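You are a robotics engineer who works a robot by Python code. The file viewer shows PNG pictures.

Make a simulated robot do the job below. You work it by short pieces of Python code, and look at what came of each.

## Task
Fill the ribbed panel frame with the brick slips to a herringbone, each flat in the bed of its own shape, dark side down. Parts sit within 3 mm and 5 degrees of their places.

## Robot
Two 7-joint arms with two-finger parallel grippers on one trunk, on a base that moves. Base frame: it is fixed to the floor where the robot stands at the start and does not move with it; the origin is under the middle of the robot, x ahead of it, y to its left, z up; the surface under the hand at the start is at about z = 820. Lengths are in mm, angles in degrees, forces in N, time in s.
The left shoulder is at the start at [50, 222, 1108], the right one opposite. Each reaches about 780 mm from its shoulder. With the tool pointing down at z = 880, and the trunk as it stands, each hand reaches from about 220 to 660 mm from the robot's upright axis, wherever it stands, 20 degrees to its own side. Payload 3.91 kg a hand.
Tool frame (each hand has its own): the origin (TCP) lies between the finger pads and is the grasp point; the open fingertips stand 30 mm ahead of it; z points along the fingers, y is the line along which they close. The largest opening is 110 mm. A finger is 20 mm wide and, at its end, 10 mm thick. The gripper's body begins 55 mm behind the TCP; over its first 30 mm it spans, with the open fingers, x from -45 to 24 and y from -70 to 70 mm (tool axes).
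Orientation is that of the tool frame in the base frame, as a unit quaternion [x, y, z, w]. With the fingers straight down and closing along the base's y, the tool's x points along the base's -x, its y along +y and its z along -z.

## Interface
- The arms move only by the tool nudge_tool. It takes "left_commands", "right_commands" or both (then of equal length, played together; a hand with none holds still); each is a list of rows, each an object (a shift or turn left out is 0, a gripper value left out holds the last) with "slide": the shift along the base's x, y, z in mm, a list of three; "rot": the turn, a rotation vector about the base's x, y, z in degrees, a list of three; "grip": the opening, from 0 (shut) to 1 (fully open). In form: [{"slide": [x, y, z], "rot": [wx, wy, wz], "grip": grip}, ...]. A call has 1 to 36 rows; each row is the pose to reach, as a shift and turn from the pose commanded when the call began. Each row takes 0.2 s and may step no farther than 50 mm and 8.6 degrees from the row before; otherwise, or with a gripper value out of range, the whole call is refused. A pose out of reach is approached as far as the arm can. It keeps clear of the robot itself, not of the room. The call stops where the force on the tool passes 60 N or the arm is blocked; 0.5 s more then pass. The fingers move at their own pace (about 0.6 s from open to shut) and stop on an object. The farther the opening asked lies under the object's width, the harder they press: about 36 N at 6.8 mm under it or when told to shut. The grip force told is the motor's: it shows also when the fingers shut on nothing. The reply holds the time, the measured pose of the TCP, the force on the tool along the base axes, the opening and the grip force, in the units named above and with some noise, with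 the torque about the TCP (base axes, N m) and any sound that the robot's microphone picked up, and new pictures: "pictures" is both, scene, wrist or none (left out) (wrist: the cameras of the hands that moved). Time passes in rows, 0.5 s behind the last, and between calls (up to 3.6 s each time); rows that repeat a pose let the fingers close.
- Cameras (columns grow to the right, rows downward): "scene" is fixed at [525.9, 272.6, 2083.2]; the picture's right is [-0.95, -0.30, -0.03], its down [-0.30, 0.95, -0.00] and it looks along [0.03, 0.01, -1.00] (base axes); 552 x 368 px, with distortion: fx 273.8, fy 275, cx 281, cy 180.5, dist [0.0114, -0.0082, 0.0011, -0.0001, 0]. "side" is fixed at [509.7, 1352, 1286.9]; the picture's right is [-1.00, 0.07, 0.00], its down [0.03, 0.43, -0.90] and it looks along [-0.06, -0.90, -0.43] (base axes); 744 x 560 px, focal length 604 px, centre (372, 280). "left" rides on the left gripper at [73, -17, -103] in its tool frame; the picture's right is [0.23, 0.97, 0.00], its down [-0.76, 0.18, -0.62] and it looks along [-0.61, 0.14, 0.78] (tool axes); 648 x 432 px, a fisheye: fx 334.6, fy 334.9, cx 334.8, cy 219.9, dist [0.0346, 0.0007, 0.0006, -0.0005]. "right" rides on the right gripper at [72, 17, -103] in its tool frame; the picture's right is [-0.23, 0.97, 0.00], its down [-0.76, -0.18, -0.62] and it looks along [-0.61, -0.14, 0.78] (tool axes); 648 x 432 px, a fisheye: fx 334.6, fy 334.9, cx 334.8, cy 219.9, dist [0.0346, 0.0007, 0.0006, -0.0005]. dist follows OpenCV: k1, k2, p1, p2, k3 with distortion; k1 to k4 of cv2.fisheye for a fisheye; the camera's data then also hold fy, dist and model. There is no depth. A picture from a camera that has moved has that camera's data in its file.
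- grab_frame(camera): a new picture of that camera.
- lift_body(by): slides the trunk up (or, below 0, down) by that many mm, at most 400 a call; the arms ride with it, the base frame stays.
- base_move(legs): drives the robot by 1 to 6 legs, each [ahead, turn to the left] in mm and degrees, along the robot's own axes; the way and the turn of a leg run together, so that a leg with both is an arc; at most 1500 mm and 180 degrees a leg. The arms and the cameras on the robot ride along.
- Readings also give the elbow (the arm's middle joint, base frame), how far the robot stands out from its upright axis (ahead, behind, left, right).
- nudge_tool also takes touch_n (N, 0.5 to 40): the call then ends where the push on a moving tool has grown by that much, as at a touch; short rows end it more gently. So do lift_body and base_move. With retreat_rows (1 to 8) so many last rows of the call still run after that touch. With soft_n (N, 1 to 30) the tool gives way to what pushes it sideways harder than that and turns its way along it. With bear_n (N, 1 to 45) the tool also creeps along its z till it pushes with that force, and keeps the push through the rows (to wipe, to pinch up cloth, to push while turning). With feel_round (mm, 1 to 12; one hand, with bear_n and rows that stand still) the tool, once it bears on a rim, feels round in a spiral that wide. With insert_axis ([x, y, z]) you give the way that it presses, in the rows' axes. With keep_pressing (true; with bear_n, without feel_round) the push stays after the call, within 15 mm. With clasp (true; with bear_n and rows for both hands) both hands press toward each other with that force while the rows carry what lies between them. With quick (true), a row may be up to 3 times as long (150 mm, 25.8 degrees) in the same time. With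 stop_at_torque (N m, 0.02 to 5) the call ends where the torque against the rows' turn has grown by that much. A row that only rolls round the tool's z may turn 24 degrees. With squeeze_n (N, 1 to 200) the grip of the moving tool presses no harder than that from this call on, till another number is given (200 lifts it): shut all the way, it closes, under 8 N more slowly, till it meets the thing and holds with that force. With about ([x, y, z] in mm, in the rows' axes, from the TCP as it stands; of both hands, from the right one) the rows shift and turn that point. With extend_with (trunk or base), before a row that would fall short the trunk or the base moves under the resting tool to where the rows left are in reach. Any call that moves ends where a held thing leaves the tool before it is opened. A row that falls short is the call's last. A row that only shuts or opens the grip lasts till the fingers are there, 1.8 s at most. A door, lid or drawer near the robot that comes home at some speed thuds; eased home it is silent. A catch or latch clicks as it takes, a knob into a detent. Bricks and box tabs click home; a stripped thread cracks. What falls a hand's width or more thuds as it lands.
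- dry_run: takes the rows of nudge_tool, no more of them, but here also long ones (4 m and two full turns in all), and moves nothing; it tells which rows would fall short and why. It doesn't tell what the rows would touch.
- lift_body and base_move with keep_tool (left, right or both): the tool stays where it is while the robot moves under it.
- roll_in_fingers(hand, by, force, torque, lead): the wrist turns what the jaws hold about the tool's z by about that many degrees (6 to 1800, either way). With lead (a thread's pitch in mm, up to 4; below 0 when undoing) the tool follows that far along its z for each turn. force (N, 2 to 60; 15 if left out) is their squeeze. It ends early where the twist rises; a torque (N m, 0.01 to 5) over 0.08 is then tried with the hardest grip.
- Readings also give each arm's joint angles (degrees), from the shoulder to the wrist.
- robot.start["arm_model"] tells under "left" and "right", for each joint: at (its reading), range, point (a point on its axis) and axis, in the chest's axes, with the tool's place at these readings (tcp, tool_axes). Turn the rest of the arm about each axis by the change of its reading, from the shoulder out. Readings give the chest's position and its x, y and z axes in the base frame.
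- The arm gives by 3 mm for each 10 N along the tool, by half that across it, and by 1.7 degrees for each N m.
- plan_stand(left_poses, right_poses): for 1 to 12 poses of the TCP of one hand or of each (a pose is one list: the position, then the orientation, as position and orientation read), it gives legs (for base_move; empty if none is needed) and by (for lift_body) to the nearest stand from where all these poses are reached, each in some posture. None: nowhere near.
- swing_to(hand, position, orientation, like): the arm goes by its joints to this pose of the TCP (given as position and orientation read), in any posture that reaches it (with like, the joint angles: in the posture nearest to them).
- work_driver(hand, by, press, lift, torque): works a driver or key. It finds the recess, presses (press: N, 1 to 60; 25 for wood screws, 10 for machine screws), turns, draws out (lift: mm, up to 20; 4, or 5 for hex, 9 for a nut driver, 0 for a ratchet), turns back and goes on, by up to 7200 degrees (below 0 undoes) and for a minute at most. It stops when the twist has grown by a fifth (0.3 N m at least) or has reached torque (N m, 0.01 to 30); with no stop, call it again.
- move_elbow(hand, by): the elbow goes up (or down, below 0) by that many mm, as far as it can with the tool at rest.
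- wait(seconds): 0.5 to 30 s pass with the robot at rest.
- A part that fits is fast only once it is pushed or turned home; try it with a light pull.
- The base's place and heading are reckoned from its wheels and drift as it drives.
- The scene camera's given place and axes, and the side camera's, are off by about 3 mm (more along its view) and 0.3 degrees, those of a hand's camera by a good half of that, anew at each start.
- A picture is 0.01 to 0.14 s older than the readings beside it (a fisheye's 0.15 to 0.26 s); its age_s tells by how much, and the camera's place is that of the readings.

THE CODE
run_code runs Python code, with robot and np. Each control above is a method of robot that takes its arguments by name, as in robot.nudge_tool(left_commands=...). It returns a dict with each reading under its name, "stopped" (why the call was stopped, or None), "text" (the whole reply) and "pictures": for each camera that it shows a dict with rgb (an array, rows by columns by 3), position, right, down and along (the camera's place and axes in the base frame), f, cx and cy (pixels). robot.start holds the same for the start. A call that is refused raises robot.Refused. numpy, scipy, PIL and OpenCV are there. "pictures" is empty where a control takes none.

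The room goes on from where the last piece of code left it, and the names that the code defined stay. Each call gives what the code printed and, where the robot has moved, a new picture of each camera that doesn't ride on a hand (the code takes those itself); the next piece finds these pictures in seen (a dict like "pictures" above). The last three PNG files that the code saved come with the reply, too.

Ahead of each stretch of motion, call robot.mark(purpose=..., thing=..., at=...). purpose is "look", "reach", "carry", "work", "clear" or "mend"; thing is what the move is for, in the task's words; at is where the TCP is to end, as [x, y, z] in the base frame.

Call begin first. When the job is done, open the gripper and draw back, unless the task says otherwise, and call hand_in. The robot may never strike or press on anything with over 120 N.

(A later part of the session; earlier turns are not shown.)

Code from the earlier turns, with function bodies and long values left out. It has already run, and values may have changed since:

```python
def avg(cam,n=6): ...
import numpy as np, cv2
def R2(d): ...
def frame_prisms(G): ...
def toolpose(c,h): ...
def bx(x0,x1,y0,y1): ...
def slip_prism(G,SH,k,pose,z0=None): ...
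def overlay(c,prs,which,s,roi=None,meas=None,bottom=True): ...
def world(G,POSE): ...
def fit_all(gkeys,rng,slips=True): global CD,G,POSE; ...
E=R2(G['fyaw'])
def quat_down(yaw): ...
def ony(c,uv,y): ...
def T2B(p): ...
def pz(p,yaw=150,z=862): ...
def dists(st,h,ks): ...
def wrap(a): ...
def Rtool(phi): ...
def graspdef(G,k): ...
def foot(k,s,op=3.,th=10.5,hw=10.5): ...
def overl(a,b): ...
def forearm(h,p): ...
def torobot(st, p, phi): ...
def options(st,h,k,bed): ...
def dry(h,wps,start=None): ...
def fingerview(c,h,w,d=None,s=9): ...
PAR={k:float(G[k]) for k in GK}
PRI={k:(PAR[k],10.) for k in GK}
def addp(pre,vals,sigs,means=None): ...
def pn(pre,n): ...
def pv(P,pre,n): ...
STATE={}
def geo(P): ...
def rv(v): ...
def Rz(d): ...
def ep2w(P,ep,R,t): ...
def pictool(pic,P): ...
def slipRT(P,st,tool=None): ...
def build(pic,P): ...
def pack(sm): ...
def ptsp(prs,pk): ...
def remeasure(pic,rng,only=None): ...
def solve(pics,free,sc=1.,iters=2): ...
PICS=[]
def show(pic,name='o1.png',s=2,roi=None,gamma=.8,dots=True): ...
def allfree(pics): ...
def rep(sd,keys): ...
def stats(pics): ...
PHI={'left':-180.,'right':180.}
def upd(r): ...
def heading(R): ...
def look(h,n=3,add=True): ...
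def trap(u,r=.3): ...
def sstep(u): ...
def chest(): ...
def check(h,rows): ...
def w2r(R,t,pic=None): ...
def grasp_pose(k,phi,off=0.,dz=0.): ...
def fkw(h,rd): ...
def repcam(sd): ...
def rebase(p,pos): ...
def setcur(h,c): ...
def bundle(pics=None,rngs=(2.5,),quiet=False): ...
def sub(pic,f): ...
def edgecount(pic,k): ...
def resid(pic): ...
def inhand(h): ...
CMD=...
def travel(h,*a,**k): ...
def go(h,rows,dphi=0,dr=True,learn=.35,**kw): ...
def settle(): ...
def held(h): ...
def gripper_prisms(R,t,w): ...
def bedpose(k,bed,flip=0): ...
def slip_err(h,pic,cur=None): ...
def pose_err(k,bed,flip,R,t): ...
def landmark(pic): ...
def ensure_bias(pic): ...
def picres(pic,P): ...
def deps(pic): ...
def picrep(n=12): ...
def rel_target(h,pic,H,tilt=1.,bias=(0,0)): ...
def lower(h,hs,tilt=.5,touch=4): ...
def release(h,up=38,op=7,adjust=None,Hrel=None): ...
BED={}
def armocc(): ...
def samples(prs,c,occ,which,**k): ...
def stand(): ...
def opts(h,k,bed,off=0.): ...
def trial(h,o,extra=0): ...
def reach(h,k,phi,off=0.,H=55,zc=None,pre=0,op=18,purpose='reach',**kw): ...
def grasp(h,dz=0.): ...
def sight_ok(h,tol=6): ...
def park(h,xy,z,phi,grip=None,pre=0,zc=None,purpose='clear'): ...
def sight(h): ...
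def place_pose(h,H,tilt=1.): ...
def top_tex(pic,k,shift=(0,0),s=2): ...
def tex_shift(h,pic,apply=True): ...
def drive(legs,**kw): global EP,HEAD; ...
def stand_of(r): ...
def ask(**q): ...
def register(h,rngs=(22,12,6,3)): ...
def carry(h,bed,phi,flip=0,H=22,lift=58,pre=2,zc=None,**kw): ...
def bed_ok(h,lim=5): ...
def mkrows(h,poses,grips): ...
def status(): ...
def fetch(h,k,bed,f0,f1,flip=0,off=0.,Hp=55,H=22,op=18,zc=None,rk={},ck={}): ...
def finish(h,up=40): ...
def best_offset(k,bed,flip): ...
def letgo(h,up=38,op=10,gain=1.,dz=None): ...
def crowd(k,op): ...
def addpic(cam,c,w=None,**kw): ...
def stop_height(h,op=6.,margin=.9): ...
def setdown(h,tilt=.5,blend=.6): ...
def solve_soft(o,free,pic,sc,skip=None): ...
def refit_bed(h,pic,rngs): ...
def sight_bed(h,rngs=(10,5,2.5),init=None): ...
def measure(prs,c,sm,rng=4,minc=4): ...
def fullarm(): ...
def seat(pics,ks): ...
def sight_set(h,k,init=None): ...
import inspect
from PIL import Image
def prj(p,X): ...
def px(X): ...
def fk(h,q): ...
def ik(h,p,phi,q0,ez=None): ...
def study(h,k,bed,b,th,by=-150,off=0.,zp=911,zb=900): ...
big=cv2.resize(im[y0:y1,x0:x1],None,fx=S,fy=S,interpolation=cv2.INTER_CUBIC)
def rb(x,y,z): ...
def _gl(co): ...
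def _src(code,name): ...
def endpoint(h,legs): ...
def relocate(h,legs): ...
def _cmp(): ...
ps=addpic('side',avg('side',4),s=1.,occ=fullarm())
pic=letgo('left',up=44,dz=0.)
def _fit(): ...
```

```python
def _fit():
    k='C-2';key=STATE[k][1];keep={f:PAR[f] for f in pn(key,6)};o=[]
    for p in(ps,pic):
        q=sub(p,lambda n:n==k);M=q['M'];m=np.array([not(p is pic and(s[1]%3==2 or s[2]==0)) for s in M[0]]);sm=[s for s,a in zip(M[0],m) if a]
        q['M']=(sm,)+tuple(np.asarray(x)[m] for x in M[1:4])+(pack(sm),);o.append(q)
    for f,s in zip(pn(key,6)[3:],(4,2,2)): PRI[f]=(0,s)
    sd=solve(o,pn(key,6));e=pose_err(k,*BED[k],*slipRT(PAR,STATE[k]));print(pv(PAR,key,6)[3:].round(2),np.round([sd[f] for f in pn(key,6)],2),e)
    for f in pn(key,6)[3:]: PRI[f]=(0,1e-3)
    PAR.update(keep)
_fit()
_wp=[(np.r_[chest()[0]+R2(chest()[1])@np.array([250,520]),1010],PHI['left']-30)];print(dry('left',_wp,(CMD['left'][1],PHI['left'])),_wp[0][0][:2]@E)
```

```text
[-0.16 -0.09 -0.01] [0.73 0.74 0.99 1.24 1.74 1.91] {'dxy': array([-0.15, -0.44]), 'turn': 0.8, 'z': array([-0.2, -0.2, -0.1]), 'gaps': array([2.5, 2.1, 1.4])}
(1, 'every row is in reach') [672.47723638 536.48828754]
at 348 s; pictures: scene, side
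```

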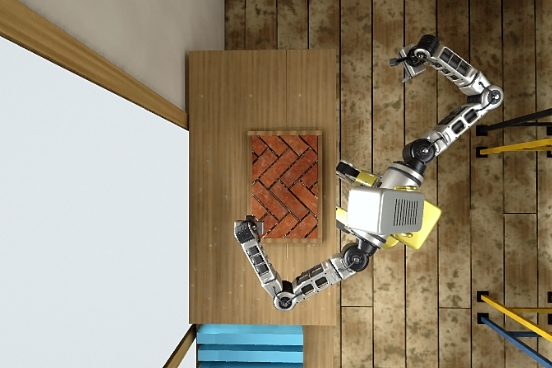

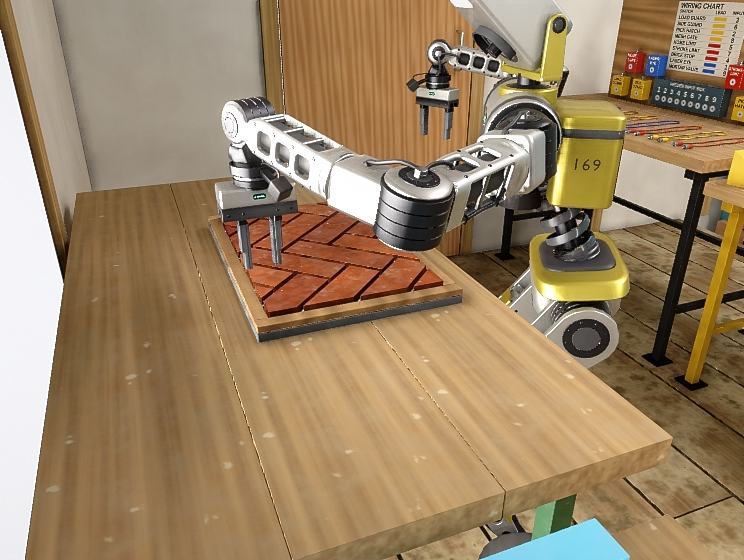

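```python
_t=np.r_[chest()[0]+R2(chest()[1])@np.array([110,590]),1000.];print(dry('left',[(_t,PHI['left'])],(CMD['left'][1],PHI['left'])))
_rows,_dp=travel('left',Rtool(PHI['left']),_t,PHI['left'],grip=110,pre=1)
robot.mark(purpose='clear',thing='ribbed panel frame',at=[round(float(x),1) for x in _t]);go('left',_rows,_dp);settle()
look('left',n=1,add=False)
ps=addpic('side',avg('side',6),s=1.,occ=fullarm());bundle()
status();seat([p for p in PICS if not p.get('skip')],[k for k in STATE if k!='C-2'])
Image.fromarray(big(ps['c'],5.5,(195,190,475,350))).save('o1.png');show(ps,'o2.png',5.5,(195,190,475,350),dots=False)
Image.fromarray(big(avg('scene',6),9,(225,115,345,255))).save('o3.png')
```

```text
(1, 'every row is in reach')
  [left 15 rows] t=351.5 stop=None pos=[355.5, 815.7, 1000.2] F=[-0.2, -0.9, -0.4] M=[-0.03, 0.04, 0.0] w=107.9 gf=0.1 q=[74, 134, -64, 104, -75, 101, 95] chestz=1066.9 {"left joints allow a turn about the tool's z of": [270.0, -80.0], 'stops so far': 1}
  reading - aim [-1.78  1.01  0.2  -0.09  0.07 -0.12]
{'fx': (538.48, 0.3), 'fy': (303.27, 0.31), 'fyaw': (17.73, 0.04), 'h1': (147.3, 0.08), 'h2': (229.64, 0.11), 'rw': (21.54, 0.02), 'zt': (819.63, 0.16), 'zb': (835.58, 0.15), 'zr': (842.44, 0.16), 'zm': (844.9, 0.16), 'W': (64.98, 0.03), 'L': (201.8, 0.1), 'tr': (2.82, 0.03), 'g': (4.15, 0.01), 'g2': (1.49, 0.04), 'T': (17.86, 0.06), 'o1': (75.17, 0.04), 'o2': (12.09, 0.03)}
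scene [ 0.65  1.03  4.04 -0.07  0.21  0.05] [2.54, 2.27, 1.21, 0.1, 0.12, 0.05]
side [ 1.98  2.55 -2.42 -0.12  0.09  0.05] [0.79, 0.3, 0.67, 0.01, 0.04, 0.02]
left [ 0.78  0.72 -3.03 -0.22  0.19  0.  ] [0.09, 0.13, 0.14, 0.03, 0.03, 0.03]
right [-0.42 -0.32 -0.29 -0.09  0.06 -0.17] [0.08, 0.12, 0.13, 0.03, 0.03, 0.03]
A0 in A0 off 0.4 [ 0.31 -0.26] turn 0.13 gaps [2.8 2.9 2.6 2.1]
C0 in C0 off 0.6 [-0.26 -0.59] turn -0.49 gaps [2.2 1.9 1.9 2. ]
D0 in D-1 off 0.6 [0.62 0.11] turn -0.08 gaps [2.3 3.2 3.1 1.3]
B2 in B2 off 1.2 [-0.87  0.81] turn 0.63 gaps [2.3 0.6 3.5]
D-1 in D0 off 0.6 [-0.57 -0.24] turn 0.02 gaps [3.2 2.3 2.3 1.4]
A2 in A2 off 0.3 [ 0.26 -0.08] turn -0.56 gaps [2.4 2.9 1.1 2.1]
C-2 in C-2 off 0.4 [0.19 0.4 ] turn 0.01 gaps [2.7 3.2 1.2]
B0 in B0 off 1.1 [-1.04  0.21] turn -0.04 gaps [3.  1.7 2.4 3.7]
A-1 in A-1 off 1.4 [0.18 1.34] turn 0.22 gaps [1.9 3.9 2.9 0.9]
B-2 in B-2 off 1.0 [ 0.44 -0.87] turn -0.44 gaps [3.  3.3 1.7 1.2]
C2 in C2 off 1.0 [0.79 0.63] turn 0.12 gaps [2.4 2.3 1.1]
B1 in B1 off 0.9 [-0.85 -0.13] turn -0.15 gaps [3.  0.7 2.1 3.4]
D-2 in D-2 off 0.7 [ 0.61 -0.41] turn 0.42 gaps [2.8 3.3 2.4 1.  0.7]
C1 in C1 off 0.7 [0.33 0.64] turn -0.21 gaps [2.5 1.9 3.4 2.4 1. ]
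C-1 in C-1 off 1.2 [-0.94 -0.73] turn -0.03 gaps [2.2 1.6 3.2 2.6 1.9]
A-2 in A-2 off 0.7 [0.62 0.35] turn 0.29 gaps [3.  3.3 0.7]
B-1 in B-1 off 1.1 [-1.11  0.26] turn -0.07 gaps [2.9 1.6 2.3 3.8 2.5]
D1 in D1 off 1.3 [ 0.81 -1.02] turn 0.22 gaps [3.1 1.8 0.2]
A1 in A1 off 0.2 [-0.05 -0.19] turn -0.32 gaps [2.8 2.3 1.1 2.4 2.2]
A0 dz,tilt [0.11 0.06 0.04] sd [0.13 0.18 0.07 0.19 0.19 0.3 ] off [ 0.29 -0.28] corners z [0.1 0.2 0.1 0. ]
C0 dz,tilt [ 0.01 -0.08 -0.2 ] sd [0.13 0.17 0.06 0.15 0.21 0.25] off [-0.22 -0.63] corners z [-0.1 -0.1  0.1  0.1]
D0 dz,tilt [ 0.53 -0.16  0.21] sd [0.31 0.19 0.13 0.29 0.68 0.47] off [ 0.87 -0.05] corners z [0.3 0.5 0.8 0.6]
B2 dz,tilt [-0.05 -0.23  0.3 ] sd [0.17 0.15 0.19 0.12 0.39 0.54] off [-0.97  0.76] corners z [-0.2 -0.   0.1]
D-1 dz,tilt [-0.05  0.21 -0.27] sd [0.08 0.06 0.08 0.08 0.16 0.11] off [-0.45 -0.19] corners z [ 0.3 -0.1 -0.4 -0.2]
A2 dz,tilt [-0.01 -0.15 -0.13] sd [0.04 0.04 0.06 0.05 0.09 0.12] off [ 0.3 -0.1] corners z [ 0.  -0.2 -0.1  0.2]
B0 dz,tilt [ 0.05 -0.08  0.02] sd [0.05 0.04 0.03 0.04 0.07 0.05] off [-1.05  0.2 ] corners z [ 0.   0.1  0.  -0. ]
A-1 dz,tilt [-0.01 -0.15 -0.16] sd [0.05 0.05 0.04 0.07 0.08 0.18] off [0.22 1.32] corners z [-0.2 -0.   0.2  0.1]
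B-2 dz,tilt [0.02 0.04 0.2 ] sd [0.09 0.09 0.09 0.1  0.21 0.21] off [ 0.37 -0.83] corners z [-0.   0.1  0.2 -0.2]
C2 dz,tilt [-0.11 -0.29 -0.08] sd [0.15 0.18 0.21 0.15 0.36 0.48] off [0.78 0.48] corners z [-0.2  0.1 -0.2]
B1 dz,tilt [ 0.06 -0.22  0.16] sd [0.11 0.09 0.06 0.08 0.15 0.11] off [-0.87 -0.21] corners z [-0.1  0.   0.2  0.2]
D-2 dz,tilt [-0.06 -0.25 -0.05] sd [0.06 0.08 0.12 0.08 0.2  0.18] off [ 0.62 -0.46] corners z [-0.1 -0.3 -0.1  0.1  0.1]
C1 dz,tilt [-0.03  0.06  0.24] sd [0.07 0.08 0.05 0.08 0.11 0.17] off [0.31 0.68] corners z [ 0.1  0.2  0.1 -0.1 -0.2]
C-1 dz,tilt [-0.06  0.03  0.2 ] sd [0.03 0.04 0.04 0.04 0.08 0.1 ] off [-0.98 -0.73] corners z [-0.   0.1 -0.1 -0.2 -0.1]
A-2 dz,tilt [-0.14 -0.86  0.17] sd [0.17 0.13 0.2  0.1  0.41 0.58] off [0.63 0.12] corners z [-0.5 -0.   0.1]
B-1 dz,tilt [ 0.07 -0.08  0.01] sd [0.04 0.04 0.02 0.04 0.08 0.05] off [-1.12  0.24] corners z [ 0.1 -0.   0.1  0.2  0.1]
D1 dz,tilt [-0.17 -0.36  0.22] sd [0.12 0.11 0.13 0.1  0.28 0.21] off [ 0.75 -1.18] corners z [-0.3 -0.3  0.1]
A1 dz,tilt [-0.02 -0.01  0.04] sd [0.04 0.06 0.03 0.05 0.06 0.09] off [-0.06 -0.19] corners z [-0.1 -0.   0.   0.   0. ]
at 352 s; pictures: scene, side, o1.png, o2.png, o3.png
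```

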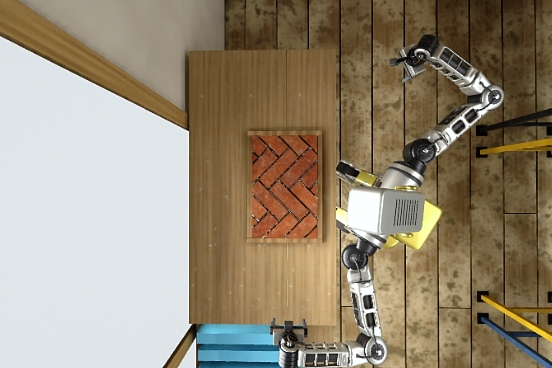

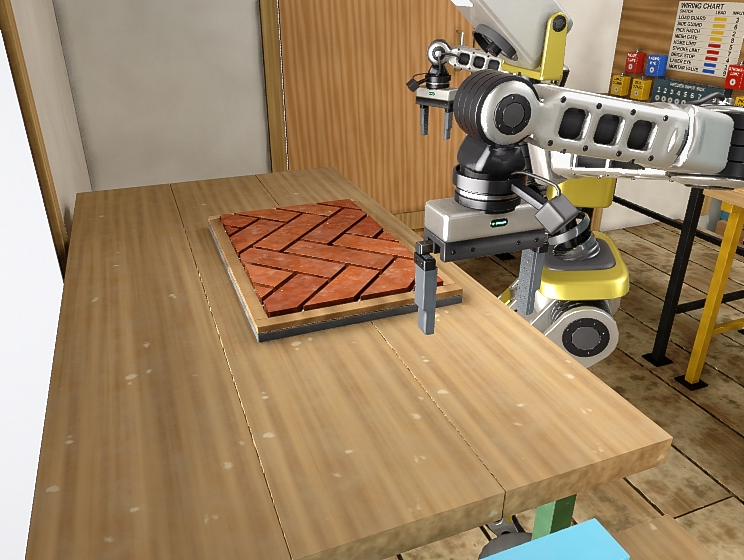

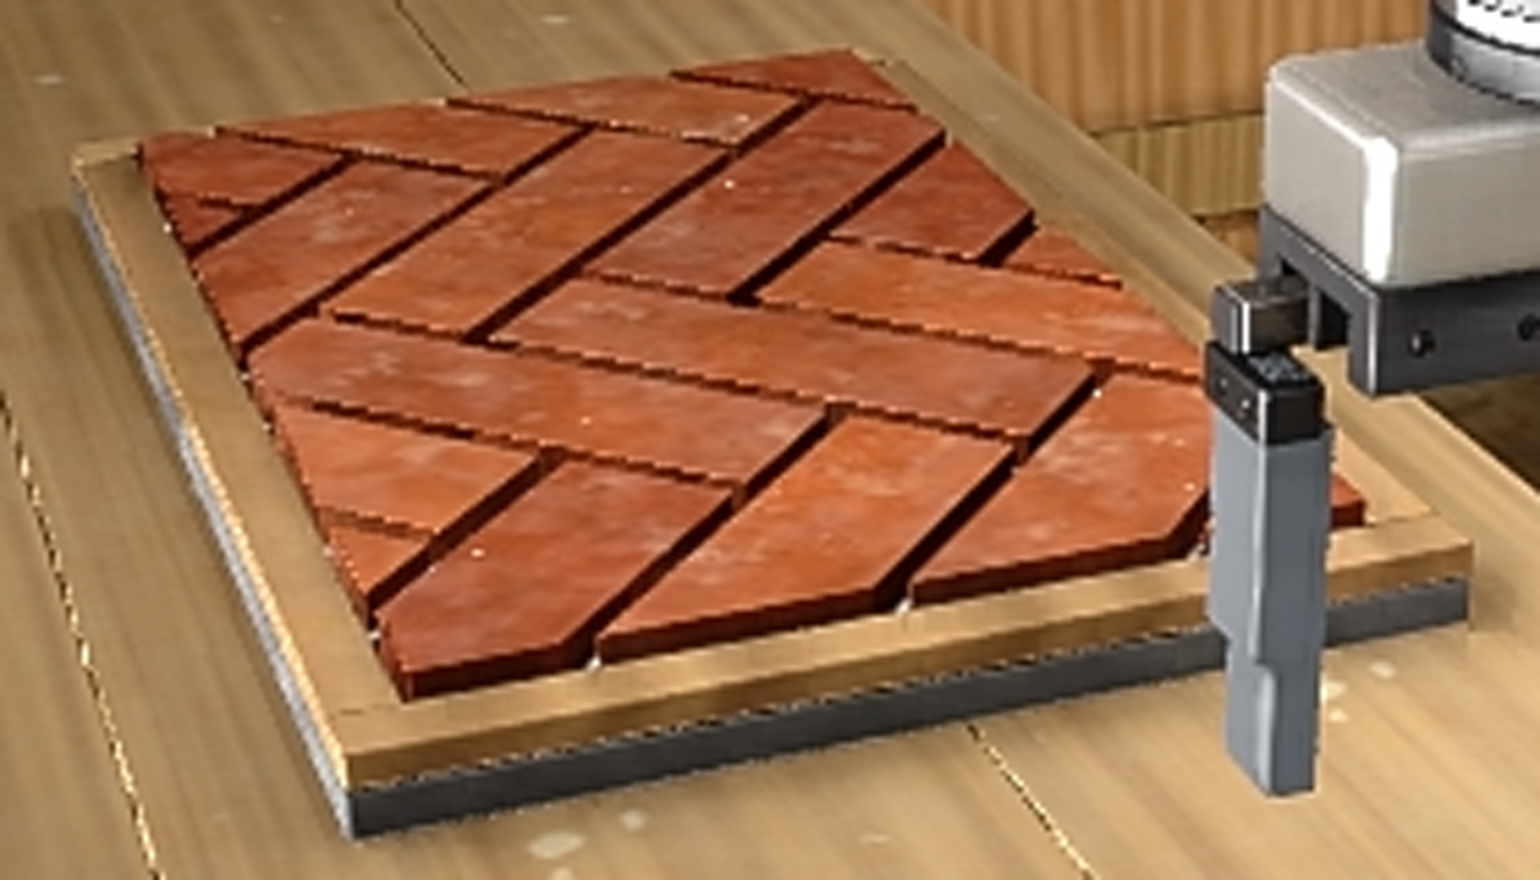

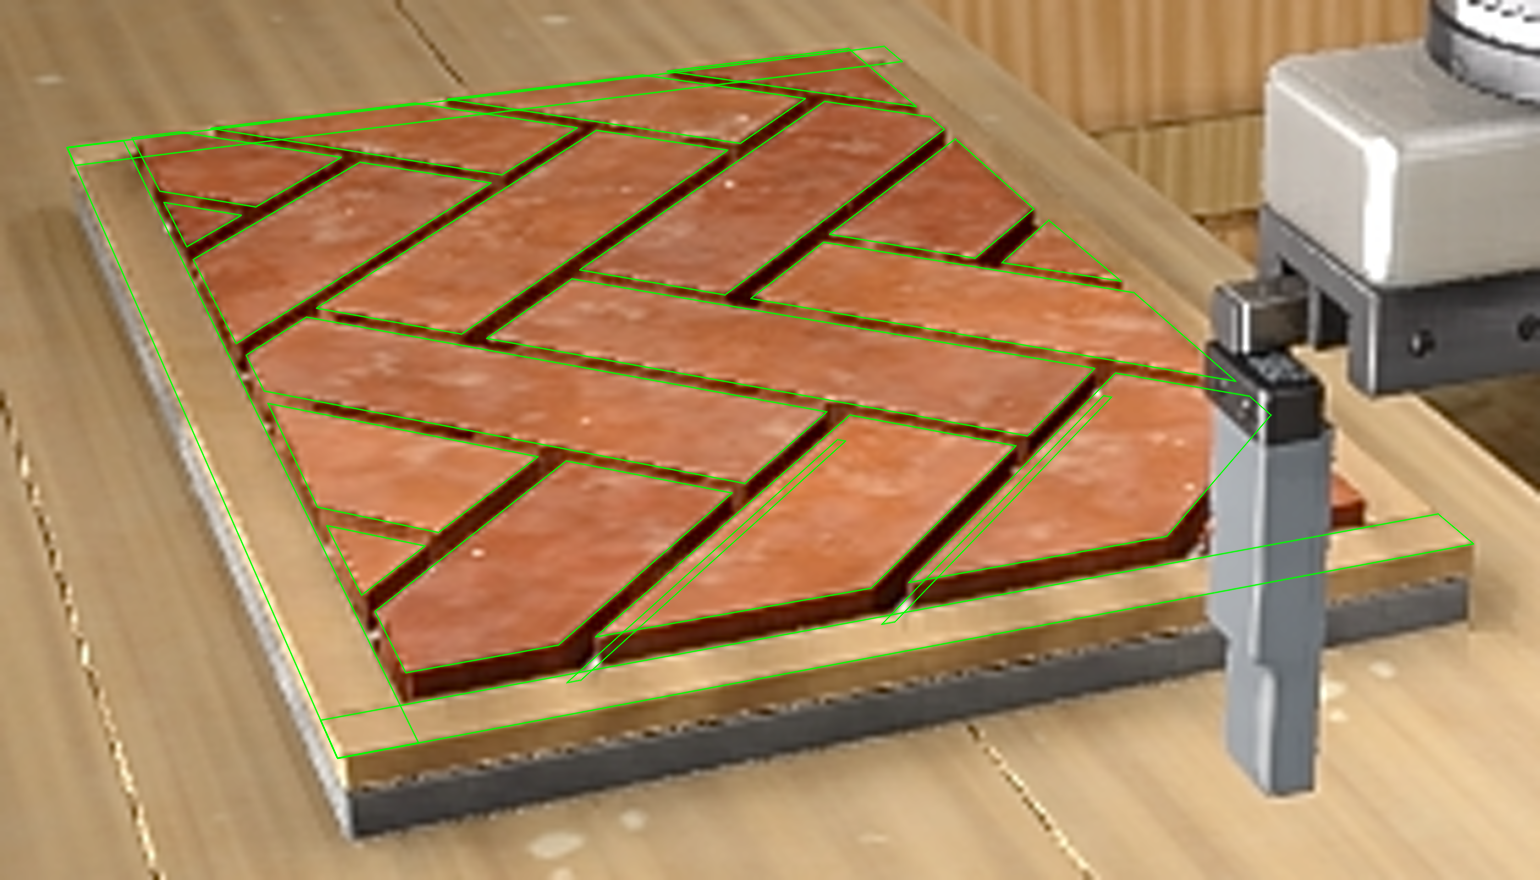

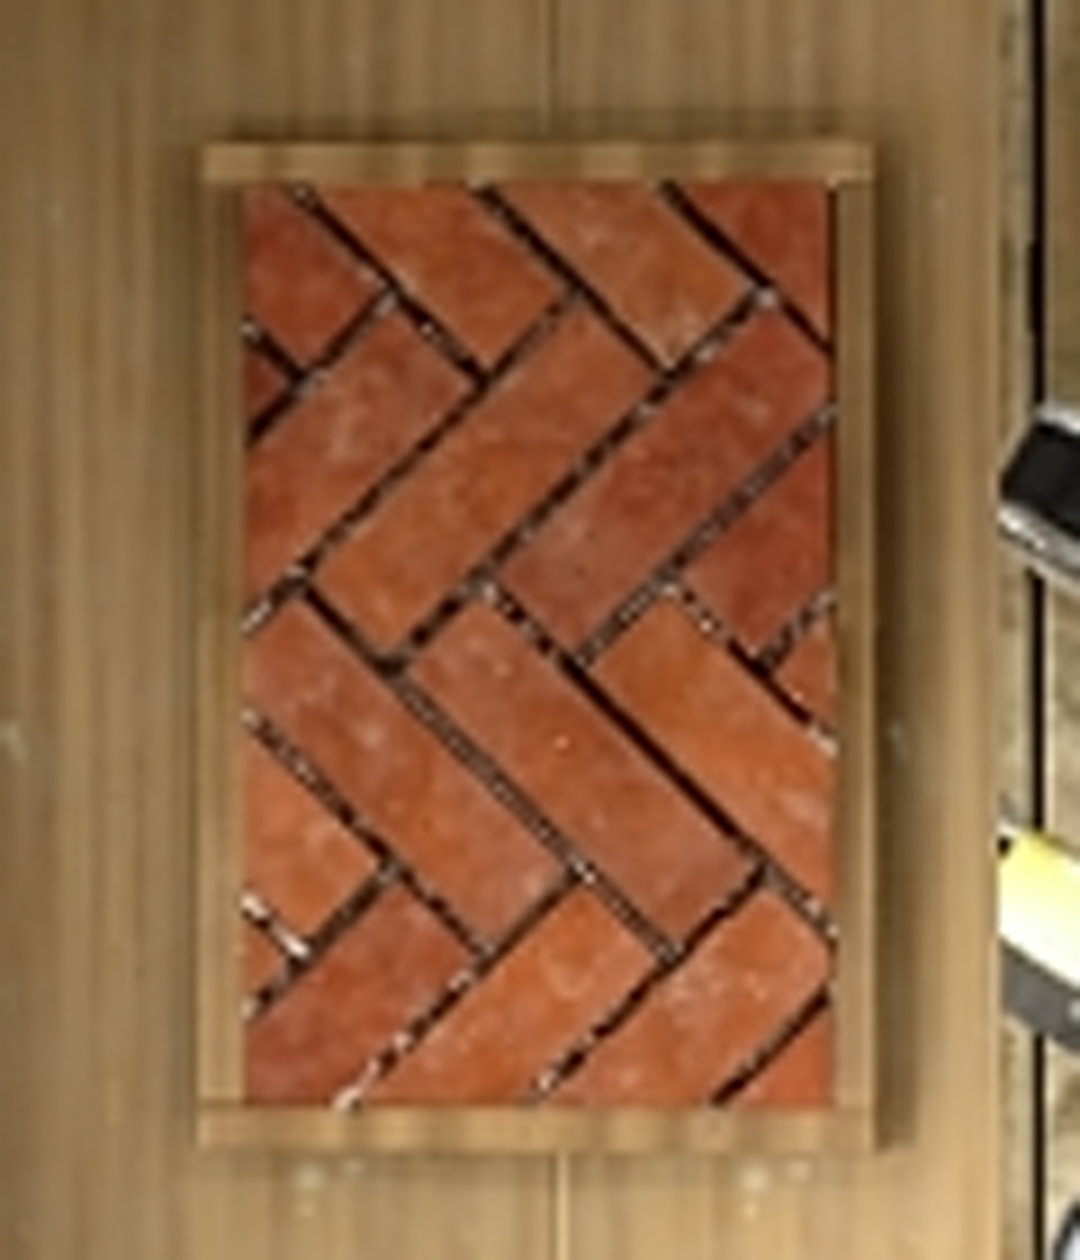

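Request:
hand_in()

```text
Handed in.
```

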